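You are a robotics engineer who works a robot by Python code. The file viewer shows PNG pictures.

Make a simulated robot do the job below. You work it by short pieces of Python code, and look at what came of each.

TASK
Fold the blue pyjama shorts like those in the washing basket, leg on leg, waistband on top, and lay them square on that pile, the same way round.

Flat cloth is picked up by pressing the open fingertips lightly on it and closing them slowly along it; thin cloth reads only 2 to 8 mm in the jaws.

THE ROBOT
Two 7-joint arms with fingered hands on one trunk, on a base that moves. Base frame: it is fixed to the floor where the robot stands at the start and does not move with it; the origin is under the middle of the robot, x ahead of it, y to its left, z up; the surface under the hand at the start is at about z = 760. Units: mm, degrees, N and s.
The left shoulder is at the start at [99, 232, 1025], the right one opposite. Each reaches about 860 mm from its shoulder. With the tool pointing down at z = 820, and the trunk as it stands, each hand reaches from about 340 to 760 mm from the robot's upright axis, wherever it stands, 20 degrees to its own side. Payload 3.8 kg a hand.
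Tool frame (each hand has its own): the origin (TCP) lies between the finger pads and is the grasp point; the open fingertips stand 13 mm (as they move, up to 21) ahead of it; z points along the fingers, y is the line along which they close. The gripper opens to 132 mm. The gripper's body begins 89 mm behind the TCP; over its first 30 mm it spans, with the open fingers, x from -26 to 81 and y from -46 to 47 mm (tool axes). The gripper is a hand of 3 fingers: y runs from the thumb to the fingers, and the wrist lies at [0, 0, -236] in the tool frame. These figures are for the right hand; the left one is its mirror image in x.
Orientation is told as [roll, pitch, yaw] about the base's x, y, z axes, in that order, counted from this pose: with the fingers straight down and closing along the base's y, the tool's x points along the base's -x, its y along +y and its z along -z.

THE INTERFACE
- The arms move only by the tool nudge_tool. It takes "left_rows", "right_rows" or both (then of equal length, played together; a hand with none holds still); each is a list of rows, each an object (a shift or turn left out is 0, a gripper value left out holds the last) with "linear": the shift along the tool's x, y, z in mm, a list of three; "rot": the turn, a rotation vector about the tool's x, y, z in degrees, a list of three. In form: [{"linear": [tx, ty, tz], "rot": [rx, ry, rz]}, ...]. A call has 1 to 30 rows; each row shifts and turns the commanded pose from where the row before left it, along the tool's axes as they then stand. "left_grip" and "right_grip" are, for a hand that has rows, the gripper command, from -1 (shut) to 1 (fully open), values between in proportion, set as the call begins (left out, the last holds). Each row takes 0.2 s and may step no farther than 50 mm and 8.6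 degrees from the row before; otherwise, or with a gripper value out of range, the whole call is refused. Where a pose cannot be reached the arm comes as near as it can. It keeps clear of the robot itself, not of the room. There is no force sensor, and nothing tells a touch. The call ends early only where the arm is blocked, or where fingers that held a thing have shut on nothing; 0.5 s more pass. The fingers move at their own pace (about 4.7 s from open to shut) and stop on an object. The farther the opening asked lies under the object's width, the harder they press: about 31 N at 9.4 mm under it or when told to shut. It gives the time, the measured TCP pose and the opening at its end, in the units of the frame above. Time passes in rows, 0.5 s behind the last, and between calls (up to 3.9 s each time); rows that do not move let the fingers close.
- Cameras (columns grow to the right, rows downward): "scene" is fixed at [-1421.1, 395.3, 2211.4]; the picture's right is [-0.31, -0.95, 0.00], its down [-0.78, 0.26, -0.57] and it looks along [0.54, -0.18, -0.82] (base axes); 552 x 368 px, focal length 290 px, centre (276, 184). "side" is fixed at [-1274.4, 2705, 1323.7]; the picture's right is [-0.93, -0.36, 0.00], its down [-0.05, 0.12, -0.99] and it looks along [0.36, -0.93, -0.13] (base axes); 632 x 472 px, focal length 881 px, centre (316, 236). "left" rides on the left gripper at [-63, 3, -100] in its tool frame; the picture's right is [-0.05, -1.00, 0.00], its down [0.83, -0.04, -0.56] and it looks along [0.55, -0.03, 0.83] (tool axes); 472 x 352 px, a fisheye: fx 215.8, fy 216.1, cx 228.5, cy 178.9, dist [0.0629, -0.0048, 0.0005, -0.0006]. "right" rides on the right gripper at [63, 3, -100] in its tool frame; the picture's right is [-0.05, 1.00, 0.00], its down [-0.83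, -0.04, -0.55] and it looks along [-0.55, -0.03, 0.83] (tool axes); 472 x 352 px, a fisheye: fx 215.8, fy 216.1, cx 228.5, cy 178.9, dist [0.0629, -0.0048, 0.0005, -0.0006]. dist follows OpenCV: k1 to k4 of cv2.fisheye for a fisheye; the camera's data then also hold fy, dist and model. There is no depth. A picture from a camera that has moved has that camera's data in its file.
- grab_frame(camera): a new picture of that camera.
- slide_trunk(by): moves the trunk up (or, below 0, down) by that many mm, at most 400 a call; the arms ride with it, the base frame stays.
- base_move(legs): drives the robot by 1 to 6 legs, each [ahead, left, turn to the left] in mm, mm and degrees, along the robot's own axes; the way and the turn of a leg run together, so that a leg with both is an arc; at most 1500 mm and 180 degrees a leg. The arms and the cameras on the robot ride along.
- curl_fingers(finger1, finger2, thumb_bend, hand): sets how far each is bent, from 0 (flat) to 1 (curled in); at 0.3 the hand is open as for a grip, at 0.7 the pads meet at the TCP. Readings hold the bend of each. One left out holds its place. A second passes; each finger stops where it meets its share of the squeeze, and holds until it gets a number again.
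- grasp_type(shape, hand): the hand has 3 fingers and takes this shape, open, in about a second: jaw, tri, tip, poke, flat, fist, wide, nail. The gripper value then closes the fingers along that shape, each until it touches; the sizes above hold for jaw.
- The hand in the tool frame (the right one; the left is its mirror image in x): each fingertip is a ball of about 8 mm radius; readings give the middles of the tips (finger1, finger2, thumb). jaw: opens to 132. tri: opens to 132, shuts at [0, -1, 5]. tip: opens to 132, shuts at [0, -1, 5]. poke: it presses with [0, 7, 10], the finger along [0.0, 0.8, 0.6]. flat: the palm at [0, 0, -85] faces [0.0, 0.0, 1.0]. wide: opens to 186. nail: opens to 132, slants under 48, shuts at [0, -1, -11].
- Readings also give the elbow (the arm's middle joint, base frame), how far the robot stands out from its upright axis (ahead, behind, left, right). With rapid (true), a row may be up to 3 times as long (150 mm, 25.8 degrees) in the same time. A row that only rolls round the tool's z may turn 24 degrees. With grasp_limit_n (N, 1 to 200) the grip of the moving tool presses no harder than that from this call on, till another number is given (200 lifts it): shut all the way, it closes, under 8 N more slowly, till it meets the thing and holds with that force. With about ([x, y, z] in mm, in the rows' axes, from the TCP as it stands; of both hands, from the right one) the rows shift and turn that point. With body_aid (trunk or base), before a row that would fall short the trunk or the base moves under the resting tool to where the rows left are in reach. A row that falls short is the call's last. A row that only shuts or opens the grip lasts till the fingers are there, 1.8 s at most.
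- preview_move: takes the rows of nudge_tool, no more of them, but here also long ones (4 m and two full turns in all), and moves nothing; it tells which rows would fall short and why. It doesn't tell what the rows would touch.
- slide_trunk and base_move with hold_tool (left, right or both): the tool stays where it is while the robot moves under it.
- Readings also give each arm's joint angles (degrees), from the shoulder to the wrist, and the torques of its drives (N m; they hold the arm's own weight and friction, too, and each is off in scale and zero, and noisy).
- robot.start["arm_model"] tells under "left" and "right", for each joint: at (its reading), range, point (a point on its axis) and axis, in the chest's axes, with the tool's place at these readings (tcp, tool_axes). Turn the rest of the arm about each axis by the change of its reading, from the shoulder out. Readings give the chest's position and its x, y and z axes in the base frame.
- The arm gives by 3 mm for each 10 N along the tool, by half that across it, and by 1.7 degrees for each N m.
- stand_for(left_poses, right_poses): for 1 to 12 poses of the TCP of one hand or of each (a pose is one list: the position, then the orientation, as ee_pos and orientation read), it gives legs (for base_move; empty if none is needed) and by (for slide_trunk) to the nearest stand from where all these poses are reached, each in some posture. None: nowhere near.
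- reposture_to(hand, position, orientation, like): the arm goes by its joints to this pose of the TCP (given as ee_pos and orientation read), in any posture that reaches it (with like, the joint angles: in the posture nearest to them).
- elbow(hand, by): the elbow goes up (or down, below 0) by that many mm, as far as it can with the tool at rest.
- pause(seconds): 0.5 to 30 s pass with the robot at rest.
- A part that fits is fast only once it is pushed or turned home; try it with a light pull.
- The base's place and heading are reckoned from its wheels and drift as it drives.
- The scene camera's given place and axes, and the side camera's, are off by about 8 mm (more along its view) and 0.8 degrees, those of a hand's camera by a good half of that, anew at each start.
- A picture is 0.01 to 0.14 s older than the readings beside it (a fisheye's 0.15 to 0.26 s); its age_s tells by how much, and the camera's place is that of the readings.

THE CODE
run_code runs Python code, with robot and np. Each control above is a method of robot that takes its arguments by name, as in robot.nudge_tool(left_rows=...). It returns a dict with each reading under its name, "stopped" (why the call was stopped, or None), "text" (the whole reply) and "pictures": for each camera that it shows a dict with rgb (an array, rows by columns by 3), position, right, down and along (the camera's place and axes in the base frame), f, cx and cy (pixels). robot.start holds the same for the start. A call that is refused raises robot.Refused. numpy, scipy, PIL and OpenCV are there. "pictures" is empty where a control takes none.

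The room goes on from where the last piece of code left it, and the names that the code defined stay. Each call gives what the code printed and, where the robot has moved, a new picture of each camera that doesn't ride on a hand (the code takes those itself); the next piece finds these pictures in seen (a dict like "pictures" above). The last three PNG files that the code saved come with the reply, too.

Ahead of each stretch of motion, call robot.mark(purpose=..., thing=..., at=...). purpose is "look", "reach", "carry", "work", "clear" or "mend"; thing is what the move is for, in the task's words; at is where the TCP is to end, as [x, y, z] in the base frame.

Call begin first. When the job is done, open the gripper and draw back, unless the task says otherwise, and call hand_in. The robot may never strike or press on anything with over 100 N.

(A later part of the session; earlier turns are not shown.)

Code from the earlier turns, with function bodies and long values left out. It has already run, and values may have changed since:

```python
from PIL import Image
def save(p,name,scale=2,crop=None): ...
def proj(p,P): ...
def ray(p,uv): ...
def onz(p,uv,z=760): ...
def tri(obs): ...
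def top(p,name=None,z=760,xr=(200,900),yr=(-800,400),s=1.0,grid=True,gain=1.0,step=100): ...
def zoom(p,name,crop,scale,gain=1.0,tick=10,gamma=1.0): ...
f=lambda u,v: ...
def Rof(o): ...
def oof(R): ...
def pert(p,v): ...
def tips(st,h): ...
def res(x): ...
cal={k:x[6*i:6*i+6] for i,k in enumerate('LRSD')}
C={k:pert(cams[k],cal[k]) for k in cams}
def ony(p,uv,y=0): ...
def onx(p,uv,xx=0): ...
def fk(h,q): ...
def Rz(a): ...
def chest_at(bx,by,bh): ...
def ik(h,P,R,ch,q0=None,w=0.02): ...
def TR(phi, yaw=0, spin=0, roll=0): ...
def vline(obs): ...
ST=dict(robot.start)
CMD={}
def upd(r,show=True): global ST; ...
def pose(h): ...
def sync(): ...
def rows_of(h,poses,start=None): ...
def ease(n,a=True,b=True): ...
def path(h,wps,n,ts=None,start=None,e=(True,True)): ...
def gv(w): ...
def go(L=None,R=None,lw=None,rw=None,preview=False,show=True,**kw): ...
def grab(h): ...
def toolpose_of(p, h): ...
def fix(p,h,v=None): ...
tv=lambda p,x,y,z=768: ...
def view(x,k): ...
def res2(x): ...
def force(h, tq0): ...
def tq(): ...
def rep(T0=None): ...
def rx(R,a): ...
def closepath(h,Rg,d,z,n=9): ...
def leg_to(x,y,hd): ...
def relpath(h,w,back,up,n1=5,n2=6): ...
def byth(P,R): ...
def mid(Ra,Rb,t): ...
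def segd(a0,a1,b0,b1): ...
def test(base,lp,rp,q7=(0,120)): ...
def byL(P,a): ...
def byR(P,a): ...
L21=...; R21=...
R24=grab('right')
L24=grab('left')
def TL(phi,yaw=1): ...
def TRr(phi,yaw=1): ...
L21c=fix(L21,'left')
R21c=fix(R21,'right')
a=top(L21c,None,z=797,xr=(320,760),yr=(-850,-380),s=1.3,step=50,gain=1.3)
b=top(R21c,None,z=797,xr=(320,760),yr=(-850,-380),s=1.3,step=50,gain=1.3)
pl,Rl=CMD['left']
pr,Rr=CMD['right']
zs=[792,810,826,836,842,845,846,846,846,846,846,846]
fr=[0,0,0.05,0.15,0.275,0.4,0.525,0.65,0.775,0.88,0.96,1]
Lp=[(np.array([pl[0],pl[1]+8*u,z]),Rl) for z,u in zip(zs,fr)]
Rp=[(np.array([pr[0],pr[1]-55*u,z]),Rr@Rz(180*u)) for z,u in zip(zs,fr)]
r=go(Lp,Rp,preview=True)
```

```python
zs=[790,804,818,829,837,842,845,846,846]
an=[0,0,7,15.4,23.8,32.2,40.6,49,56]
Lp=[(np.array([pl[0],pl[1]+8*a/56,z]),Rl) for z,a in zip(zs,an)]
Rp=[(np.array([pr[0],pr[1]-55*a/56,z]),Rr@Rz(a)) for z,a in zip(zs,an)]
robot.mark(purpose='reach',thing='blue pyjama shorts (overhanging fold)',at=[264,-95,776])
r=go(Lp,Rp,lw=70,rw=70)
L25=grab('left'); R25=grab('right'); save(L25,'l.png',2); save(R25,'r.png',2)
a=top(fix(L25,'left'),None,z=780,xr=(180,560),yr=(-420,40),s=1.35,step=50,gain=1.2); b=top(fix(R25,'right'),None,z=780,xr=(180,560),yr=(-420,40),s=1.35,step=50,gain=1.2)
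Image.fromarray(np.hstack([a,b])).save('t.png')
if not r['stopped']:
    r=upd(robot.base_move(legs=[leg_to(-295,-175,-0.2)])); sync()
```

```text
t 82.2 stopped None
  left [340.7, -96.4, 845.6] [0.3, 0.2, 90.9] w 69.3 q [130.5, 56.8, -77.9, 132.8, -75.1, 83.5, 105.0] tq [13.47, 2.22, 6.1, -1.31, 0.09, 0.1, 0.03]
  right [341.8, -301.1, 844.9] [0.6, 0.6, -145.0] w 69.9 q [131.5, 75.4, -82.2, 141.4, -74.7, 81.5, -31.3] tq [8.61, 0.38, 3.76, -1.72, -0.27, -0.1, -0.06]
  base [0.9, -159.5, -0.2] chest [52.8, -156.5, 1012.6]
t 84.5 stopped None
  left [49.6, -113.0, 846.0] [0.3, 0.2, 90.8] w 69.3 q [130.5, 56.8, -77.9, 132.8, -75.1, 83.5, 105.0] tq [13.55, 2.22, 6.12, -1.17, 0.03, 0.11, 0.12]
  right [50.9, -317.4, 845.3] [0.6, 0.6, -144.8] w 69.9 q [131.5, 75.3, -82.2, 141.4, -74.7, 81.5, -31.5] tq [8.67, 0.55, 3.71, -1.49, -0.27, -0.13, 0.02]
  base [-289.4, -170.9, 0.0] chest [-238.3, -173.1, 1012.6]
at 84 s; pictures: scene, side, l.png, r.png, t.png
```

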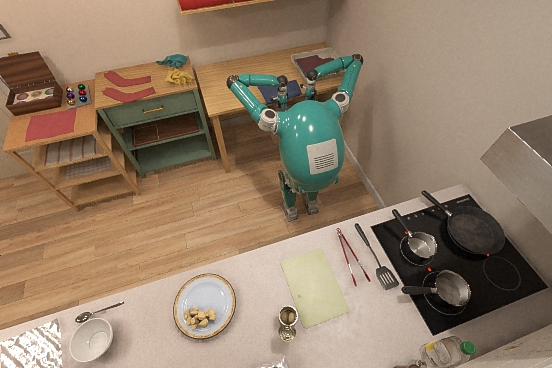

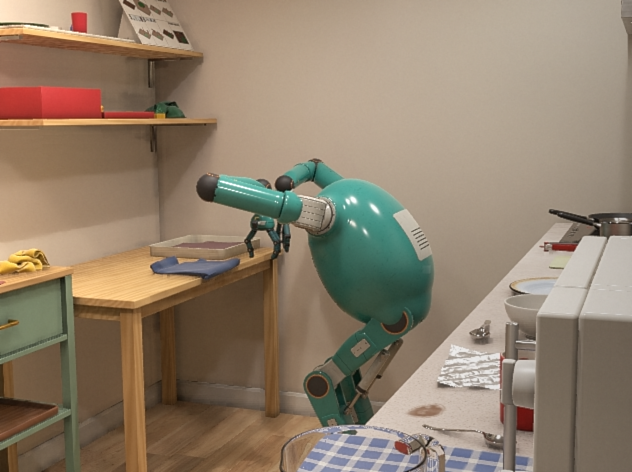

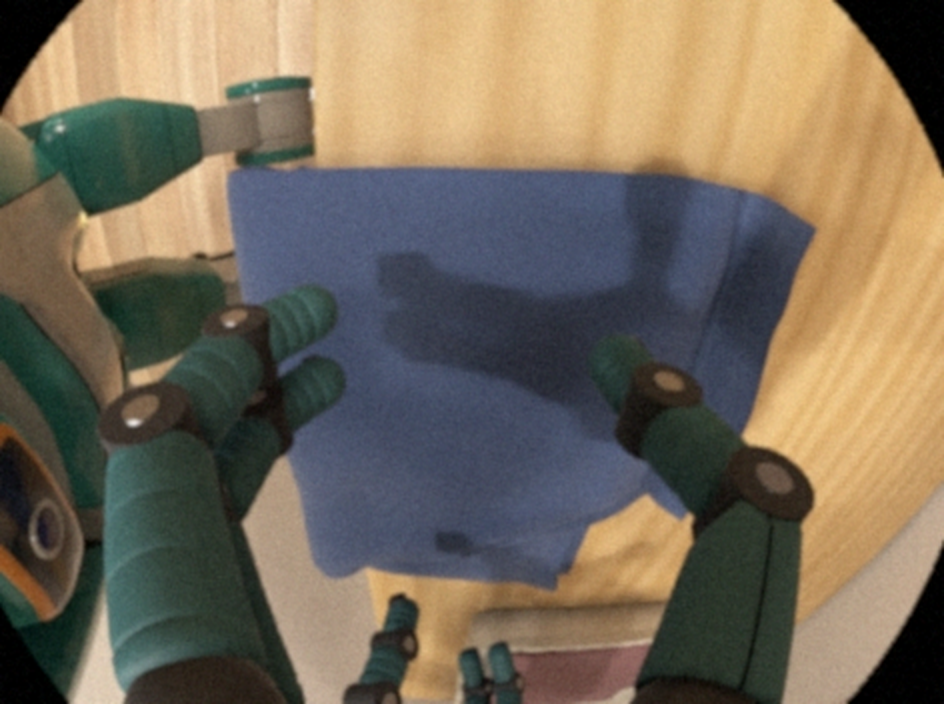

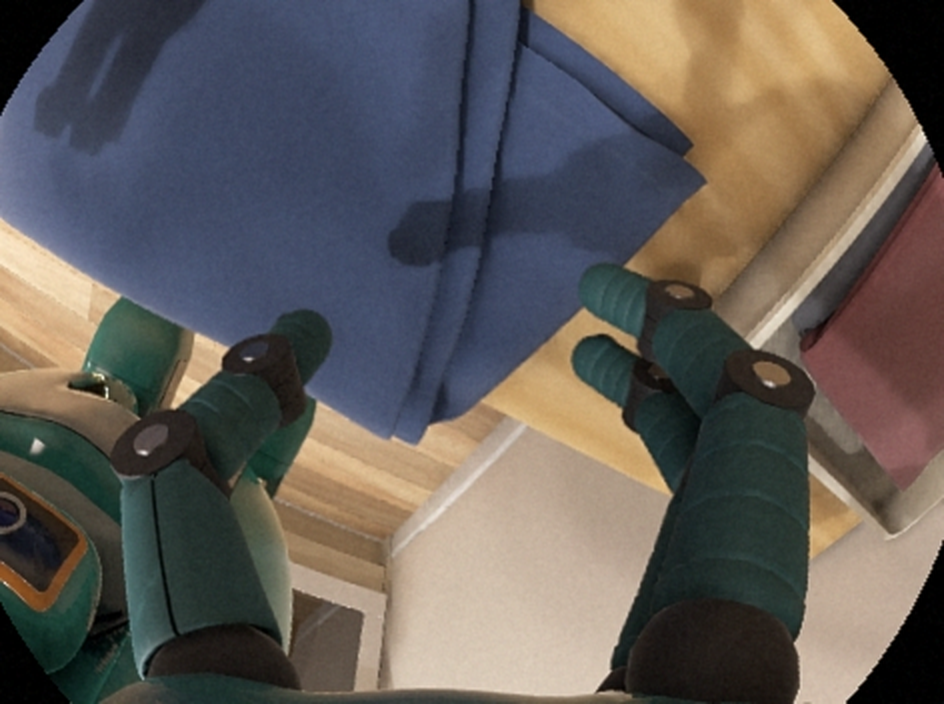

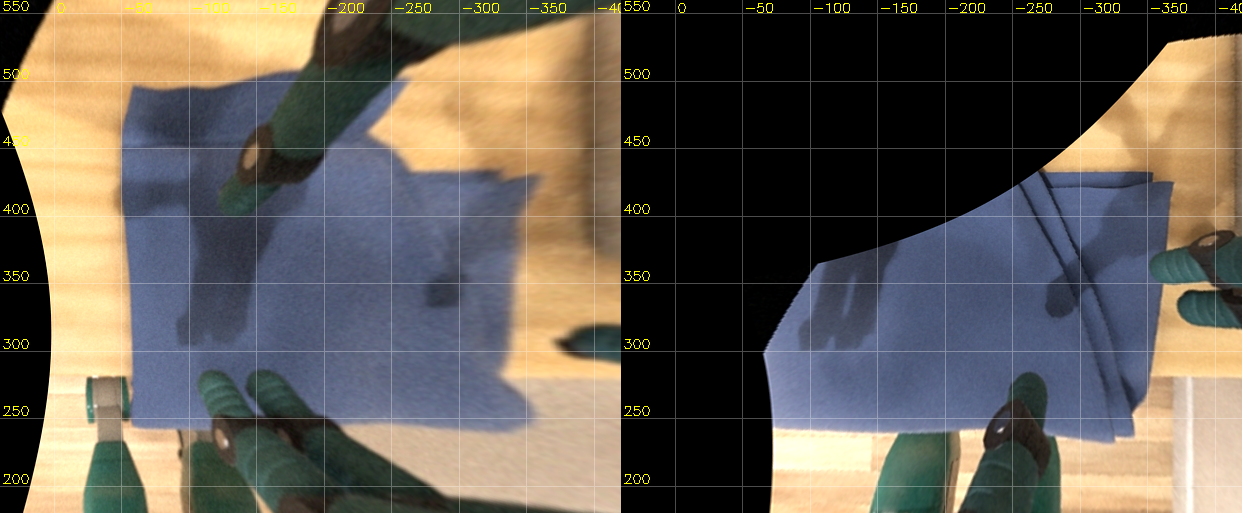

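```python
RC=TL(45,0.5); n=20; s=ease(n)*0.55+np.arange(1,n+1)/n*0.45
pl=CMD['left'][0]; pr=CMD['right'][0]
Lp=[];Rp=[]
for u in s:
    a=np.clip(u,0,1)
    Lp.append((pl+(np.array([200,-96,784])-pl)*a,TR(45*a,0.5,90.3)))
    Rp.append((pr+(np.array([200,-295,784])-pr)*a,TR(45*a,0.5,214.7-124.7*a)))
r=go(Lp,Rp,preview=True)
if 'every row is in reach' in r['text']:
    r=go(Lp,Rp)
    L26=grab('left'); R26=grab('right'); save(L26,'l.png',2); save(R26,'r.png',2)
    zoom(grab('side'),'z2.png',(140,210,300,310),7,gamma=0.7)
```

```text
left_rows max 9.6 2.6
right_rows max 9.6 7.8
every row is in reach
left fingertips at the last pose, as now bent (base frame): [[174.0, -84.0, 750.0], [174.0, -108.0, 750.0], [235.0, -95.0, 812.0]]
right fingertips at the last pose, as now bent (base frame): [[174.0, -307.0, 750.0], [174.0, -283.0, 750.0], [234.0, -295.0, 812.0]]
t 89.1 stopped None
  left [199.7, -95.0, 784.0] [-44.8, 0.2, 90.9] w 69.3 q [123.2, 52.6, -98.1, 137.2, -139.5, 90.9, 120.0] tq [14.73, 2.07, 5.94, 0.11, -0.44, 0.42, 0.09]
  right [200.0, -294.7, 783.4] [-44.8, 0.0, 90.3] w 69.9 q [84.9, 56.9, -58.9, 141.5, -151.2, 103.7, 89.5] tq [9.67, 4.25, 4.06, 1.93, -0.76, -0.15, -0.08]
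  base [-289.8, -170.9, 0.0] chest [-238.2, -173.2, 1012.6]
at 89 s; pictures: scene, side, l.png, r.png, z2.png
```

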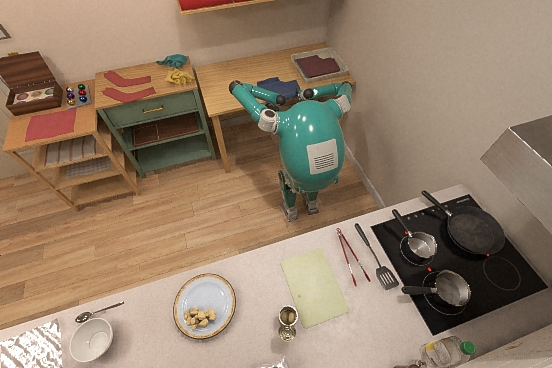

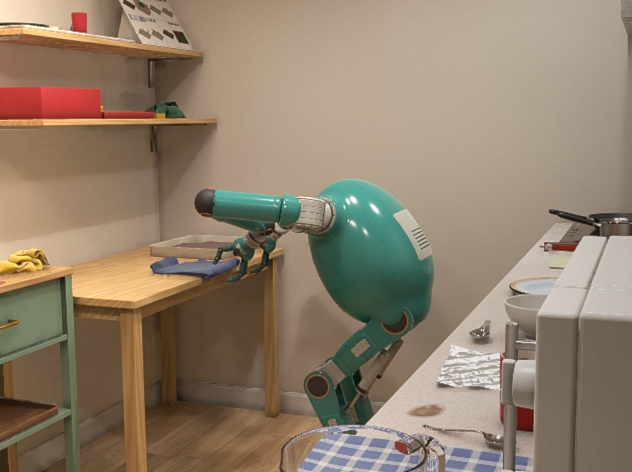

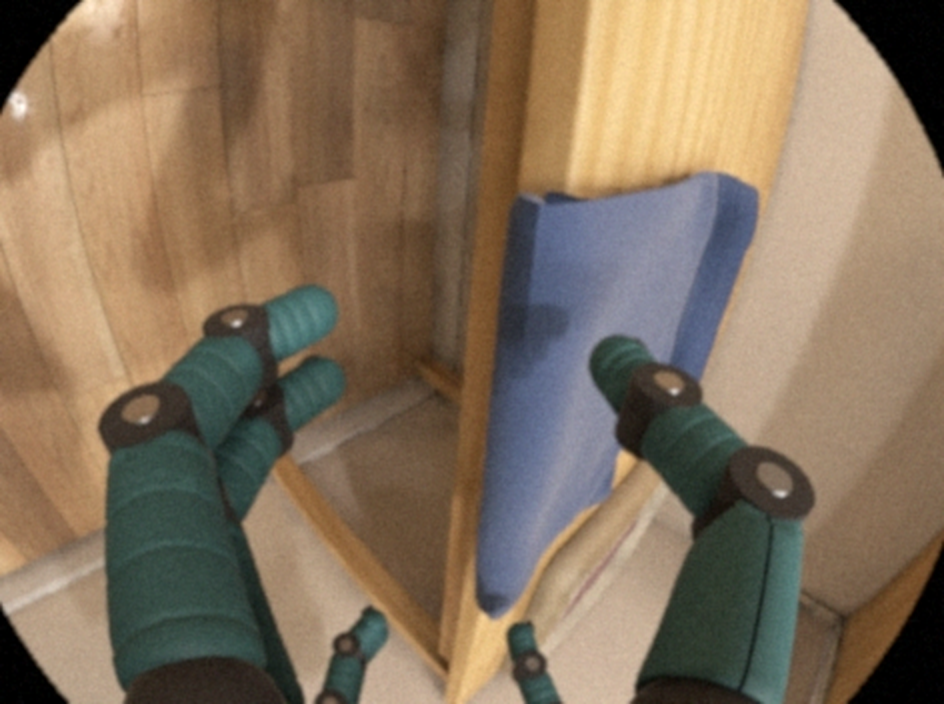

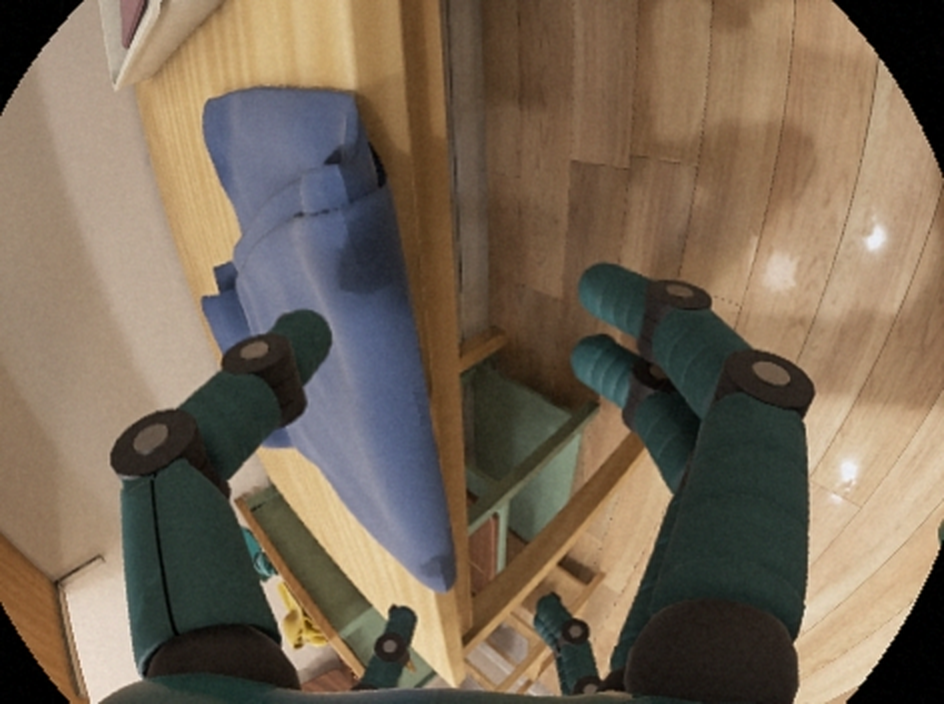

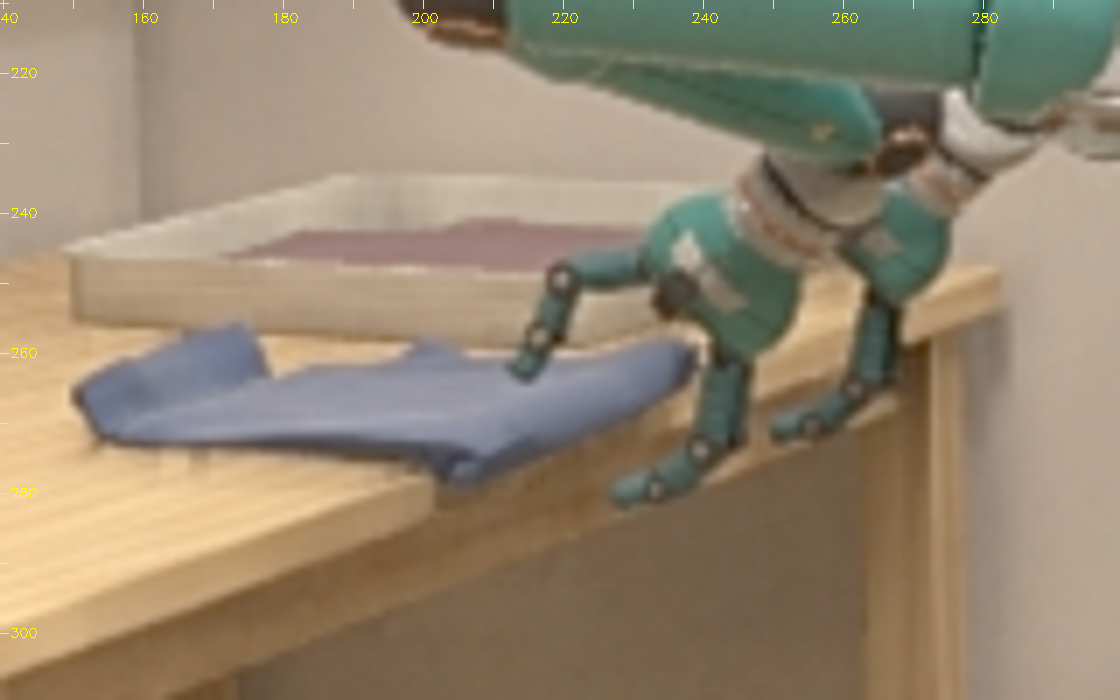

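```python
g=lambda u,v:np.array([(u+0.5)/2-0.5,(v+0.5)/2-0.5])
Lc=fix(L26,'left'); Rc=fix(R26,'right')
print('edge',onz(Lc,g(576,100),762),onz(Lc,g(570,185),762),onz(Rc,g(350,40),762),onz(Rc,g(354,85),762))
print('edge low',onx(Lc,g(526,100),273),onx(Rc,g(402,50),273))
print('fold left corner',tri([(Lc,g(522,197)),(Rc,g(443,588))]),tri([(Lc,g(522,197)),(fix(L25,'left'),g(229,175))]))
print('fold right corner',tri([(Lc,g(493,612)),(Rc,g(352,190))]))
for uv in[(505,280),(490,420)]: print('L underside',[onx(Lc,g(*uv),xx) for xx in(243,250)])
for uv in[(402,250),(420,360)]: print('R underside',[onx(Rc,g(*uv),xx) for xx in(243,250)])
```

```text
edge [270.05 -26.12 762.  ] [273.72 -57.71 762.  ] [ 267.18 -377.37  762.  ] [ 267.47 -361.09  762.  ]
edge low [273.   -27.87 737.68] [ 273.   -374.03  734.75]
fold left corner (array([241.32, -59.02, 767.02]), [array([3.6, 0.5]), array([ 1.6, -0.2])]) (array([237.86, -59.87, 766.97]), [array([0. , 2.2]), array([ 0.1, -1.6])])
fold right corner (array([ 248.99, -327.31,  781.  ]), [array([-1.1, -0.3]), array([-2.5,  0.4])])
L underside [array([243.  , -90.58, 759.67]), array([250.  , -94.16, 754.26])]
L underside [array([ 243.  , -155.91,  760.77]), array([ 250.  , -163.47,  755.43])]
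R underside [array([ 243.  , -303.26,  765.91]), array([ 250.  , -300.18,  760.8 ])]
R underside [array([ 243.  , -254.62,  763.24]), array([ 250.  , -248.66,  757.97])]
at 89 s; pictures: none, as the robot has not moved
```

```python
RC=TR(45,0.5,90)
r=go(path('left',[((236,-96,781),RC),((262,-96,775),RC)],6,ts=(0.55,1)),path('right',[((236,-295,783),RC),((261,-295,777),RC)],6,ts=(0.55,1)),show=False); rep(); T0=tq()
r=go([CMD['left']]*3,[CMD['right']]*3,lw=0,rw=0); rep(T0)
L27=grab('left'); R27=grab('right'); save(L27,'l.png',2); save(R27,'r.png',2)
zoom(grab('side'),'z2.png',(140,210,300,310),7,gamma=0.7)
```

```text
left err [ 0.2  0.4 -0.5] F None tips [[-11.8, 43.3, 4.8], [12.0, 43.5, 4.7], [0.0, -43.8, 3.2]] [0.49, 0.49, 0.49] w 69.3
right err [ 0.4 -0.2 -0.8] F None tips [[12.4, 42.9, 5.8], [-12.6, 43.1, 5.2], [-0.2, -44.9, 4.3]] [0.49, 0.49, 0.49] w 69.9
t 94.7 stopped None
  left [261.1, -96.0, 774.9] [-45.0, -0.2, 90.4] w 3.5 q [123.1, 53.8, -99.2, 126.0, -140.2, 81.0, 111.9] tq [14.31, 3.37, 5.36, -0.65, -0.3, 0.53, 0.07]
  right [260.8, -295.1, 778.0] [-45.0, 0.0, 90.4] w 0.0 q [86.3, 57.5, -57.9, 130.1, -150.1, 93.9, 83.5] tq [9.41, 4.35, 3.65, 1.54, -0.29, 0.01, -0.02]
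  base [-289.8, -170.9, 0.0] chest [-238.6, -173.2, 1012.1]
left err [-0.9  0.  -0.1] F [-1.99 -1.84  1.25] tips [[-12.6, 4.7, 5.4], [12.4, 6.3, 5.2], [-0.5, -15.8, 4.6]] [0.71, 0.71, 0.66] w 3.5
right err [-0.2 -0.1  1. ] F [-0.48  0.66  2.74] tips [[12.3, 7.0, 6.5], [-11.4, 7.3, 6.2], [0.3, -14.3, 4.3]] [0.7, 0.7, 0.68] w 0.0
at 95 s; pictures: scene, side, l.png, r.png, z2.png
```

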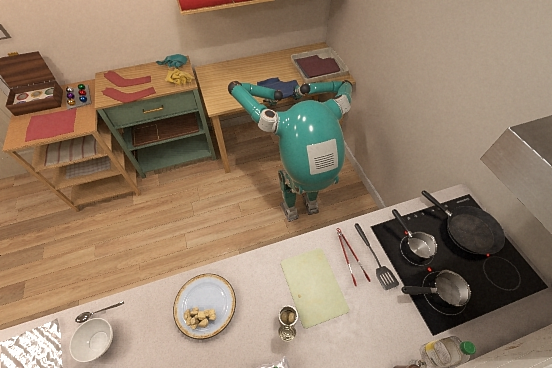

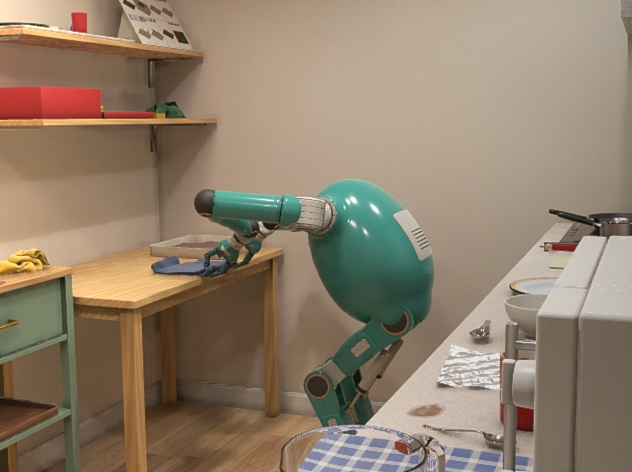

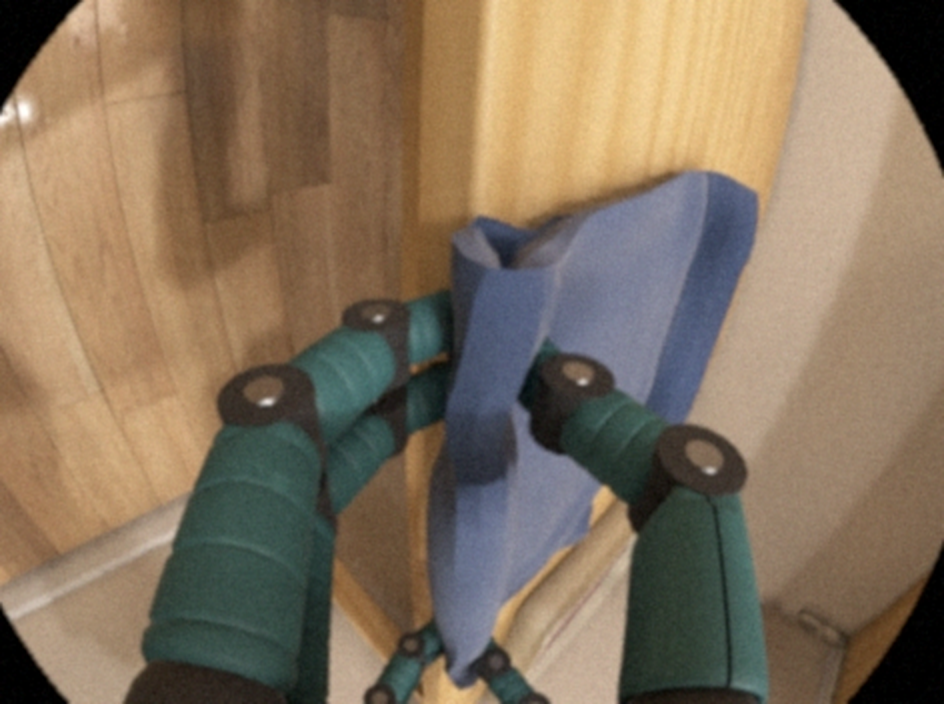

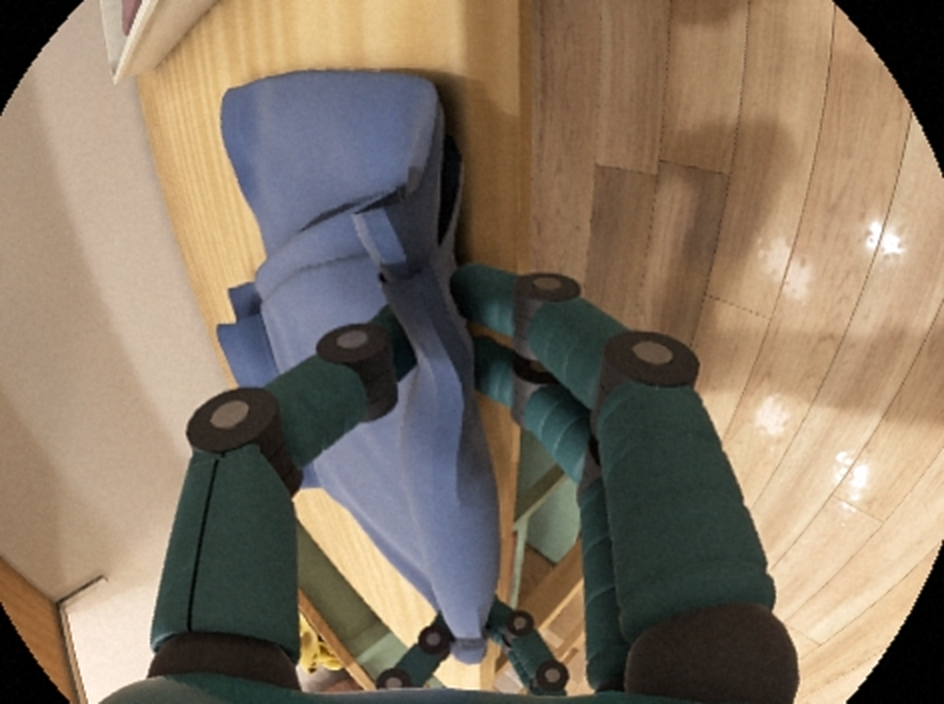

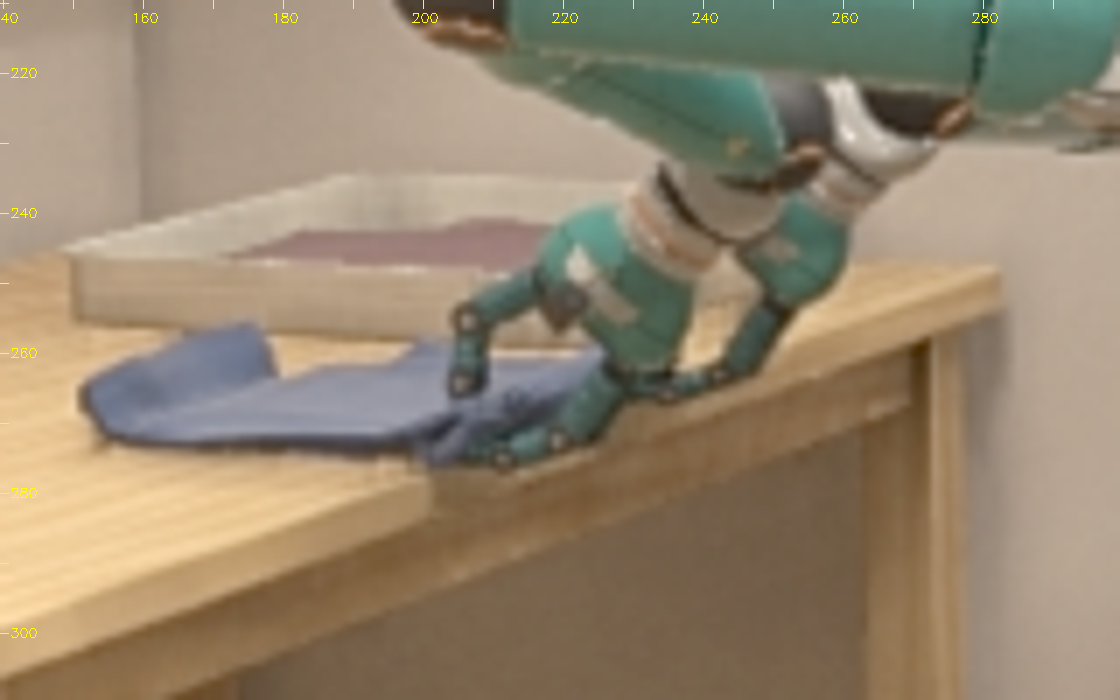

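```python
Lp=path('left',[((266,-96,815),RC),((335,-96,930),RC),((420,-96,1072),RC)],15,ts=(0.14,0.52,1))
Rp=path('right',[((266,-295,816),RC),((335,-295,930),RC),((420,-295,1072),RC)],15,ts=(0.14,0.52,1))
r=go(Lp,Rp,preview=True)
if 'every row is in reach' in r['text']:
    robot.mark(purpose='carry',thing='blue pyjama shorts (onto the pile in the washing basket)',at=[428,-492,815])
    r=go(Lp,Rp); print(ST['left_elbow'],ST['right_elbow'])
    L28=grab('left'); R28=grab('right'); save(L28,'l.png',2); save(R28,'r.png',2)
    zoom(grab('side'),'z2.png',(110,130,300,290),6,gamma=0.7)
```

```text
left_rows max 33.0 0.0
right_rows max 32.7 0.0
every row is in reach
left fingertips at the last pose, as now bent (base frame): [[421.0, -84.0, 1064.0], [420.0, -108.0, 1064.0], [435.0, -95.0, 1080.0]]
right fingertips at the last pose, as now bent (base frame): [[420.0, -307.0, 1062.0], [420.0, -283.0, 1062.0], [434.0, -295.0, 1078.0]]
t 98.9 stopped None
  left [421.3, -95.4, 1071.2] [-44.8, 0.0, 90.4] w 3.5 q [145.8, 51.6, -84.9, 78.0, -103.2, 77.0, 60.8] tq [18.31, 2.65, 6.62, -3.05, -0.85, -0.12, -0.04]
  right [419.8, -294.9, 1071.1] [-45.0, -0.1, 90.4] w 0.0 q [122.9, 49.9, -45.9, 82.0, -124.8, 95.7, 49.0] tq [15.8, 4.08, 5.0, 0.57, -0.96, -0.58, -0.03]
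  base [-289.8, -170.9, 0.0] chest [-238.3, -172.9, 1012.5]
[83.0, 139.8, 1174.1] [112.1, -505.9, 1076.9]
at 101 s; pictures: scene, side, l.png, r.png, z2.png
```

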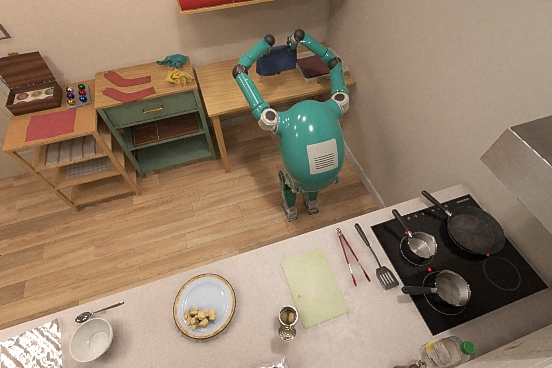

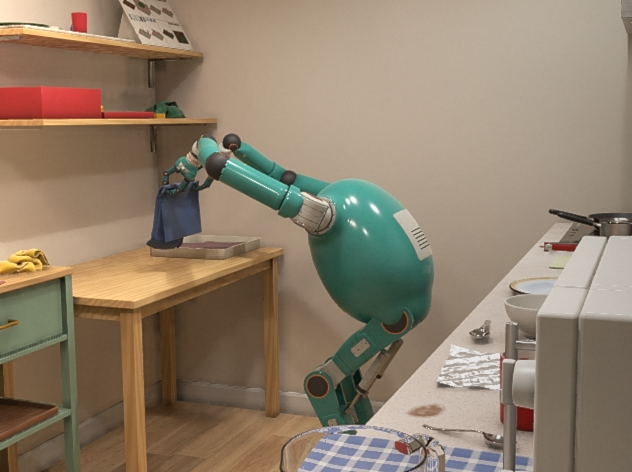

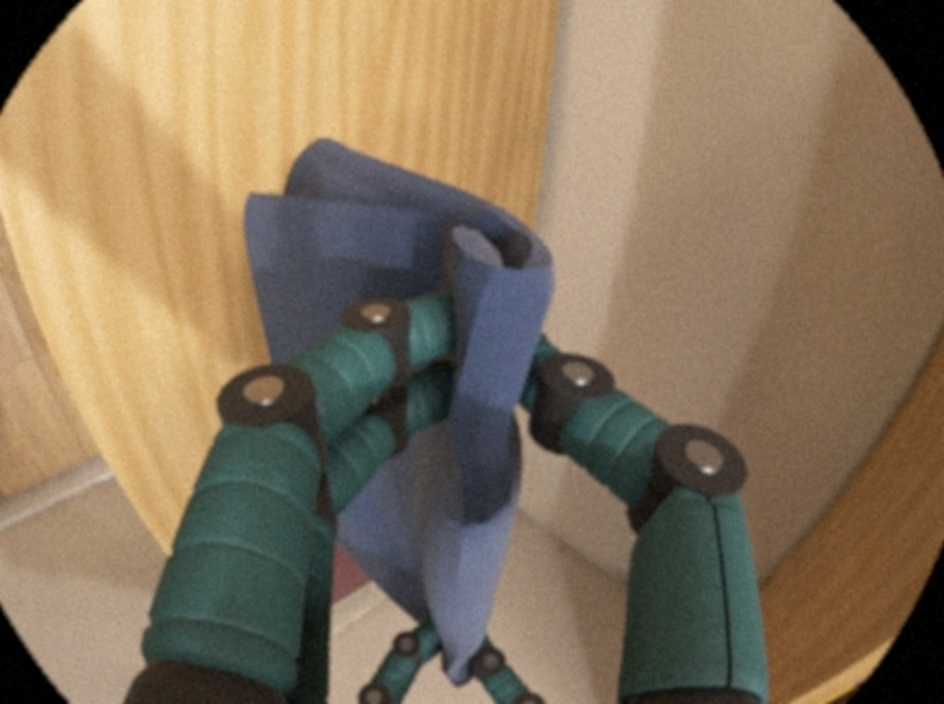

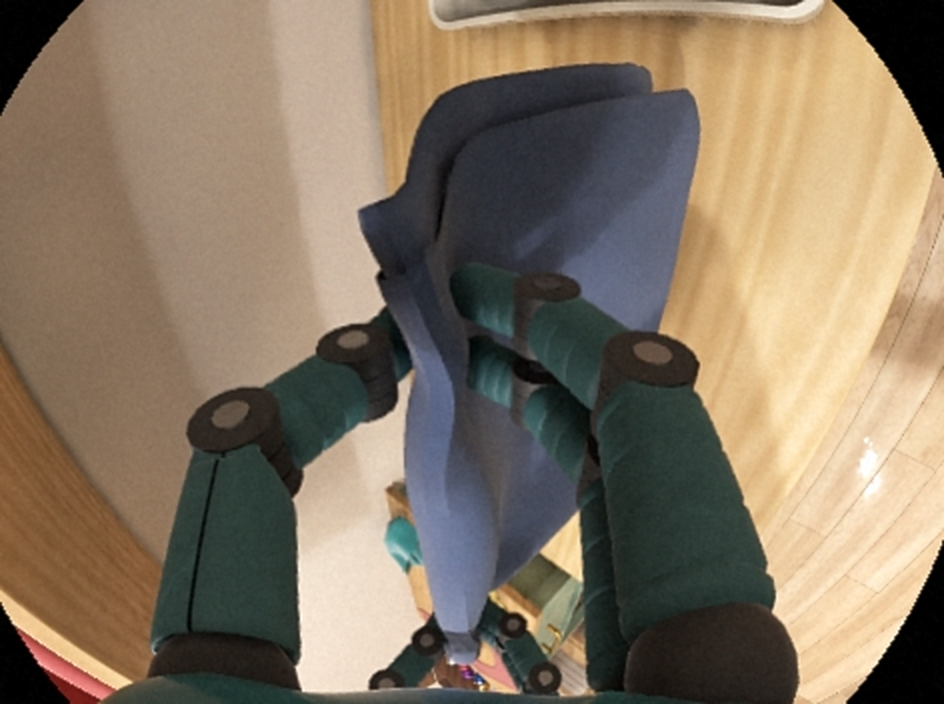

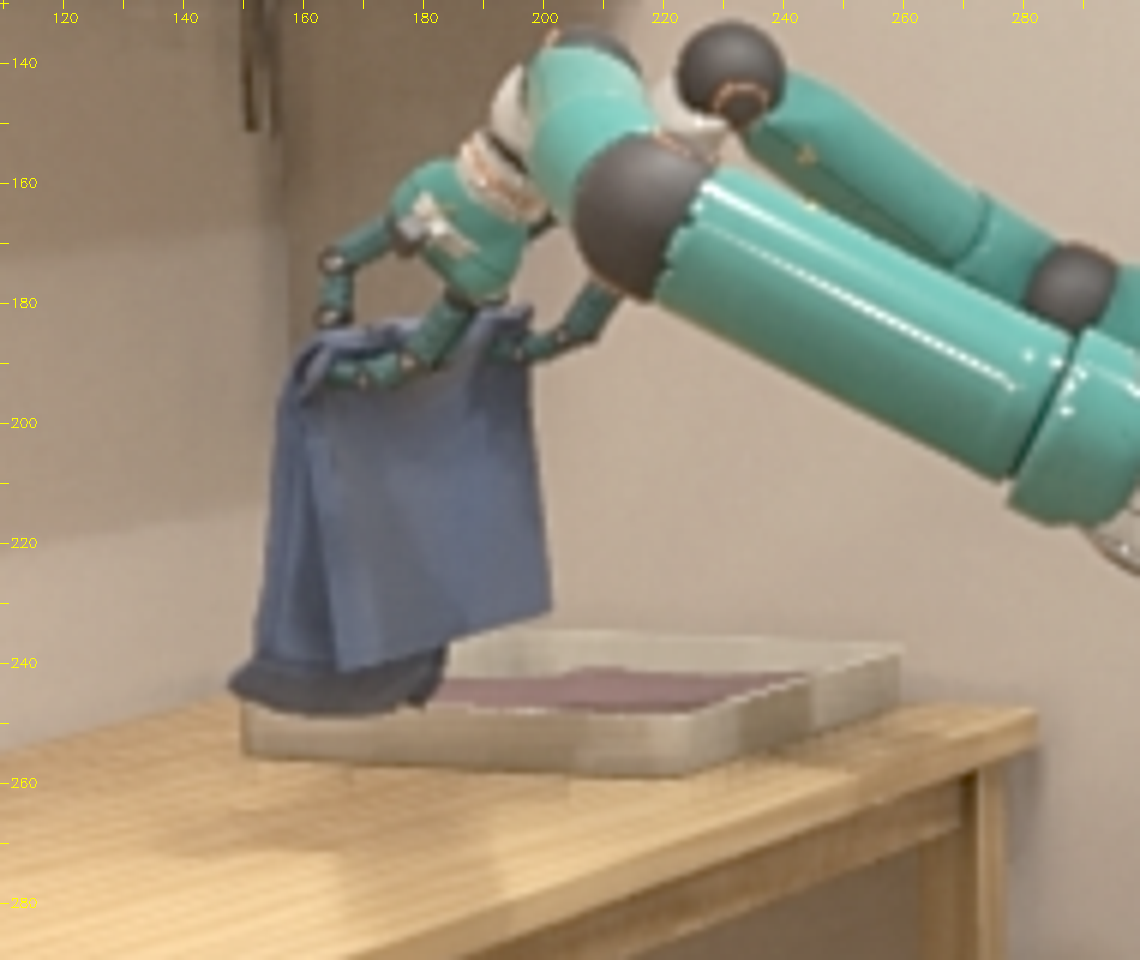

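```python
Lc=fix(L28,'left'); Rc=fix(R28,'right'); D28=grab('side'); Dc=pert(D28,cal['D'])
print('tips in side',[proj(Dc,t) for t in tips(ST,'left')],[proj(Dc,t) for t in tips(ST,'right')])
print('hem left',tri([(Lc,g(247,196)),(Dc,(165.7,241.3))]))
print('hem right',tri([(Rc,g(693,92)),(Dc,(201.3,231))]))
print('waist left',tri([(Lc,g(325,138)),(Dc,(147.5,243.7))]), ony(Dc,(147.5,243.7),-60), ony(Dc,(152.5,238),-55),ony(Dc,(165,249),-140),ony(Dc,(180,247.5),-245))
def test2(base,lp,rp,ql,qr):
    ch=chest_at(*base); out=[]
    for h,(P,R),q0 in(('left',lp,ql),('right',rp,qr)):
        q,e,el=ik(h,P,R,ch,q0); out.append(q); print('  ',h,q.round(0),round(e,1),el.round(0))
    return out
for base in [(-20,-215,-28),(-10,-240,-24)]:
    ql,qr=ST['left_joint angles'],ST['right_joint angles']; print(base)
    for X,Z,ph in [(640,1040,45),(590,975,45),(500,900,40),(428,815,32)]:
        ql,qr=test2(base,((X,-492,Z),TR(ph,1,90)),((X,-691,Z),TR(ph,1,90)),ql,qr)
```

```text
tips in side [array([165.73, 192.88]), array([169.56, 192.68]), array([164.55, 188.44])] [array([196.55, 189.46]), array([193.65, 189.87]), array([191.93, 185.27])]
hem left (array([427.05, -81.64, 885.6 ]), [array([-1.9,  1.5]), array([-0.8, -0.1])])
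hem right (array([ 424.48, -358.91,  891.57]), [array([-3.5,  1.2]), array([1. , 0.2])])
waist left (array([486.18, -54.42, 876.6 ]), [array([-0.8,  0.5]), array([-0.3, -0.1])]) [488.42 -60.   875.31] [463.46 -55.   898.54] [ 462.99 -140.    846.62] [ 459.85 -245.    838.93]
(-20, -215, -28)
   left [ 147.   35.  -91.   63. -107.   92.   85.] 0.0 [ 428. -201. 1169.]
   right [ 122.   42.  -39.   47. -113.   75.   -1.] 0.0 [ 210. -667. 1067.]
   left [ 144.   36.  -92.   79. -109.   93.  100.] 0.0 [ 440. -196. 1153.]
   right [ 107.   52.  -37.   74. -113.   75.   10.] 0.0 [ 159. -723. 1005.]
   left [ 140.   33.  -91.   92. -106.   96.  116.] 0.0 [ 440. -214. 1130.]
   right [  92.   63.  -35.   96. -111.   75.   19.] 0.0 [  81. -766.  968.]
   left [ 133.   28.  -91.   97. -105.   94.  127.] 0.0 [ 438. -237. 1087.]
   right [  80.   70.  -35.  107. -110.   74.   22.] 0.0 [  24. -781.  949.]
(-10, -240, -24)
   left [ 148.   34.  -90.   67. -107.   91.   86.] 0.0 [ 432. -201. 1173.]
   right [ 117.   50.  -39.   63. -113.   79.    9.] 0.0 [ 218. -718. 1052.]
   left [ 145.   35.  -92.   82. -108.   93.  101.] 0.0 [ 442. -197. 1157.]
   right [ 103.   59.  -36.   85. -113.   76.   18.] 0.0 [ 168. -763. 1003.]
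   left [ 141.   31.  -91.   95. -106.   96.  117.] 0.0 [ 442. -216. 1135.]
   right [  88.   71.  -34.  106. -110.   75.   27.] 0.0 [  89. -801.  978.]
   left [ 134.   26.  -91.  100. -105.   94.  128.] 0.0 [ 442. -240. 1091.]
   right [  75.   78.  -34.  116. -109.   71.   30.] 0.0 [  33. -814.  969.]
at 102 s; pictures: none, as the robot has not moved
```

```python
import itertools
res_=[]
for bx,by,bh in itertools.product((0,25,50),(-130,-160,-190),(-28,-34,-40)):
    ch=chest_at(bx,by,bh); ql,qr=ST['left_joint angles'],ST['right_joint angles']; ok=[]
    for X,Z,ph in [(635,1032,50),(530,925,42),(428,815,30),(400,860,28)]:
        ql,e1,el=ik('left',(X,-492,Z),TR(ph,1,90),ch,ql); qr,e2,er=ik('right',(X,-691,Z),TR(ph,1,90),ch,qr)
        ok.append((round(max(e1,e2),1),round(ql[3]),round(qr[3]),round(ql[1]),round(er[1])))
    if ok[0][0]<1: print((bx,by,bh),ok)
```

```text
(0, -130, -28) [(np.float64(0.0), 39, 47, 15, -620), (np.float64(0.0), 64, 81, 18, -683), (np.float64(0.0), 73, 96, 13, -703), (np.float64(0.0), 74, 100, 13, -707)]
(0, -130, -34) [(np.float64(0.1), 54, 30, 28, -582), (np.float64(0.0), 74, 74, 27, -666), (np.float64(0.0), 81, 91, 21, -689), (np.float64(0.0), 82, 94, 21, -697)]
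(0, -160, -28) [(np.float64(0.0), 55, 55, 24, -654), (np.float64(0.0), 75, 86, 24, -713), (np.float64(0.0), 83, 102, 18, -733), (np.float64(0.0), 83, 105, 18, -737)]
(0, -160, -34) [(np.float64(0.0), 66, 42, 35, -624), (np.float64(0.0), 83, 79, 32, -696), (np.float64(0.0), 90, 96, 26, -720), (np.float64(0.0), 90, 99, 26, -727)]
(0, -160, -40) [(np.float64(0.5), 75, 14, 45, -560), (np.float64(0.0), 91, 71, 41, -674), (np.float64(0.0), 97, 89, 34, -701), (np.float64(0.0), 97, 93, 34, -710)]
(0, -190, -28) [(np.float64(0.0), 66, 62, 31, -685), (np.float64(0.0), 84, 91, 29, -742), (np.float64(0.0), 91, 106, 23, -762), (np.float64(0.0), 92, 110, 23, -766)]
(0, -190, -34) [(np.float64(0.0), 75, 51, 41, -659), (np.float64(0.0), 91, 84, 38, -725), (np.float64(0.0), 98, 101, 31, -749), (np.float64(0.0), 99, 104, 30, -756)]
(0, -190, -40) [(np.float64(0.1), 83, 34, 50, -619), (np.float64(0.0), 99, 76, 46, -704), (np.float64(0.0), 105, 94, 38, -732), (np.float64(0.0), 105, 98, 38, -741)]
(25, -130, -28) [(np.float64(0.0), 46, 58, 17, -641), (np.float64(0.0), 67, 87, 17, -692), (np.float64(0.0), 74, 101, 11, -706), (np.float64(0.0), 75, 104, 11, -709)]
(25, -130, -34) [(np.float64(0.0), 59, 46, 28, -615), (np.float64(0.0), 76, 80, 26, -677), (np.float64(0.0), 82, 96, 19, -696), (np.float64(0.0), 83, 99, 19, -701)]
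(25, -130, -40) [(np.float64(0.1), 69, 26, 38, -570), (np.float64(0.0), 84, 72, 34, -657), (np.float64(0.0), 90, 89, 27, -680), (np.float64(0.0), 90, 93, 27, -687)]
(25, -160, -28) [(np.float64(0.0), 60, 64, 25, -673), (np.float64(0.0), 78, 92, 23, -722), (np.float64(0.0), 84, 106, 16, -736), (np.float64(0.0), 85, 109, 16, -739)]
(25, -160, -34) [(np.float64(0.0), 70, 54, 35, -649), (np.float64(0.0), 85, 86, 31, -707), (np.float64(0.0), 91, 101, 24, -726), (np.float64(0.0), 91, 104, 23, -731)]
(25, -160, -40) [(np.float64(0.0), 79, 40, 44, -615), (np.float64(0.0), 93, 78, 39, -688), (np.float64(0.0), 98, 95, 32, -710), (np.float64(0.0), 98, 98, 31, -718)]
(25, -190, -28) [(np.float64(0.0), 70, 70, 31, -702), (np.float64(0.0), 86, 97, 28, -751), (np.float64(0.0), 93, 111, 21, -766), (np.float64(0.0), 93, 114, 21, -769)]
(25, -190, -34) [(np.float64(0.0), 79, 61, 40, -681), (np.float64(0.0), 94, 90, 36, -736), (np.float64(0.0), 99, 106, 28, -755), (np.float64(0.0), 100, 109, 28, -761)]
(25, -190, -40) [(np.float64(0.0), 87, 49, 50, -651), (np.float64(0.0), 101, 83, 44, -718), (np.float64(0.0), 106, 100, 36, -740), (np.float64(0.0), 106, 103, 35, -748)]
(50, -130, -28) [(np.float64(0.0), 51, 66, 17, -657), (np.float64(0.0), 70, 92, 16, -699), (np.float64(0.0), 76, 105, 9, -708), (np.float64(0.0), 76, 108, 9, -707)]
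(50, -130, -34) [(np.float64(0.0), 63, 56, 28, -636), (np.float64(0.0), 78, 86, 24, -686), (np.float64(0.0), 83, 100, 17, -700), (np.float64(0.0), 83, 103, 16, -704)]
(50, -130, -40) [(np.float64(0.0), 73, 43, 38, -606), (np.float64(0.0), 86, 79, 33, -669), (np.float64(0.0), 90, 94, 25, -686), (np.float64(0.0), 90, 98, 24, -693)]
(50, -160, -28) [(np.float64(0.0), 64, 72, 25, -688), (np.float64(0.0), 80, 97, 21, -729), (np.float64(0.0), 85, 111, 14, -738), (np.float64(0.0), 85, 113, 14, -737)]
(50, -160, -34) [(np.float64(0.0), 73, 63, 34, -668), (np.float64(0.0), 87, 91, 29, -716), (np.float64(0.0), 92, 106, 21, -730), (np.float64(0.0), 92, 108, 21, -734)]
(50, -160, -40) [(np.float64(0.0), 82, 52, 43, -642), (np.float64(0.0), 94, 84, 37, -699), (np.float64(0.0), 99, 100, 29, -717), (np.float64(0.0), 98, 103, 28, -723)]
(50, -190, -28) [(np.float64(0.0), 74, 77, 31, -717), (np.float64(0.0), 89, 102, 26, -758), (np.float64(0.0), 94, 115, 18, -768), (np.float64(0.0), 94, 118, 18, -768)]
(50, -190, -34) [(np.float64(0.0), 82, 69, 40, -698), (np.float64(0.0), 95, 96, 34, -745), (np.float64(0.0), 100, 110, 26, -760), (np.float64(0.0), 100, 113, 25, -764)]
(50, -190, -40) [(np.float64(0.0), 90, 59, 49, -674), (np.float64(0.0), 102, 89, 42, -729), (np.float64(0.0), 106, 105, 33, -746), (np.float64(0.0), 106, 108, 32, -753)]
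at 102 s; pictures: none, as the robot has not moved
```

```python
lg=leg_to(12,-150,-31); print(lg)
r=upd(robot.base_move(legs=[lg])); sync(); print(ST['left_elbow'],ST['right_elbow'])
L29=grab('left'); R29=grab('right'); save(L29,'l.png',2); save(R29,'r.png',2)
a=top(fix(L29,'left'),None,z=797,xr=(320,760),yr=(-850,-380),s=1.3,step=50,gain=1.1); b=top(fix(R29,'right'),None,z=797,xr=(320,760),yr=(-850,-380),s=1.3,step=50,gain=1.1)
Image.fromarray(np.hstack([a,b])).save('t.png')
```

```text
[288.74748901627225, 102.03240120554193, -31.0]
t 104.2 stopped None
  left [667.8, -449.7, 1071.2] [-45.0, -0.1, 59.7] w 3.5 q [145.8, 51.7, -85.0, 78.5, -103.5, 77.0, 61.3] tq [18.28, 2.86, 6.52, -2.83, -0.84, -0.13, -0.08]
  right [565.1, -621.1, 1070.9] [-45.0, -0.1, 59.6] w 0.0 q [123.0, 49.9, -46.0, 81.9, -124.8, 95.7, 48.8] tq [16.72, 3.52, 4.91, 0.15, -1.0, -0.57, -0.02]
  base [14.4, -149.9, -30.7] chest [62.0, -179.2, 1012.5]
[498.1, -74.1, 1173.9] [191.9, -644.1, 1077.8]
at 105 s; pictures: scene, side, l.png, r.png, t.png
```

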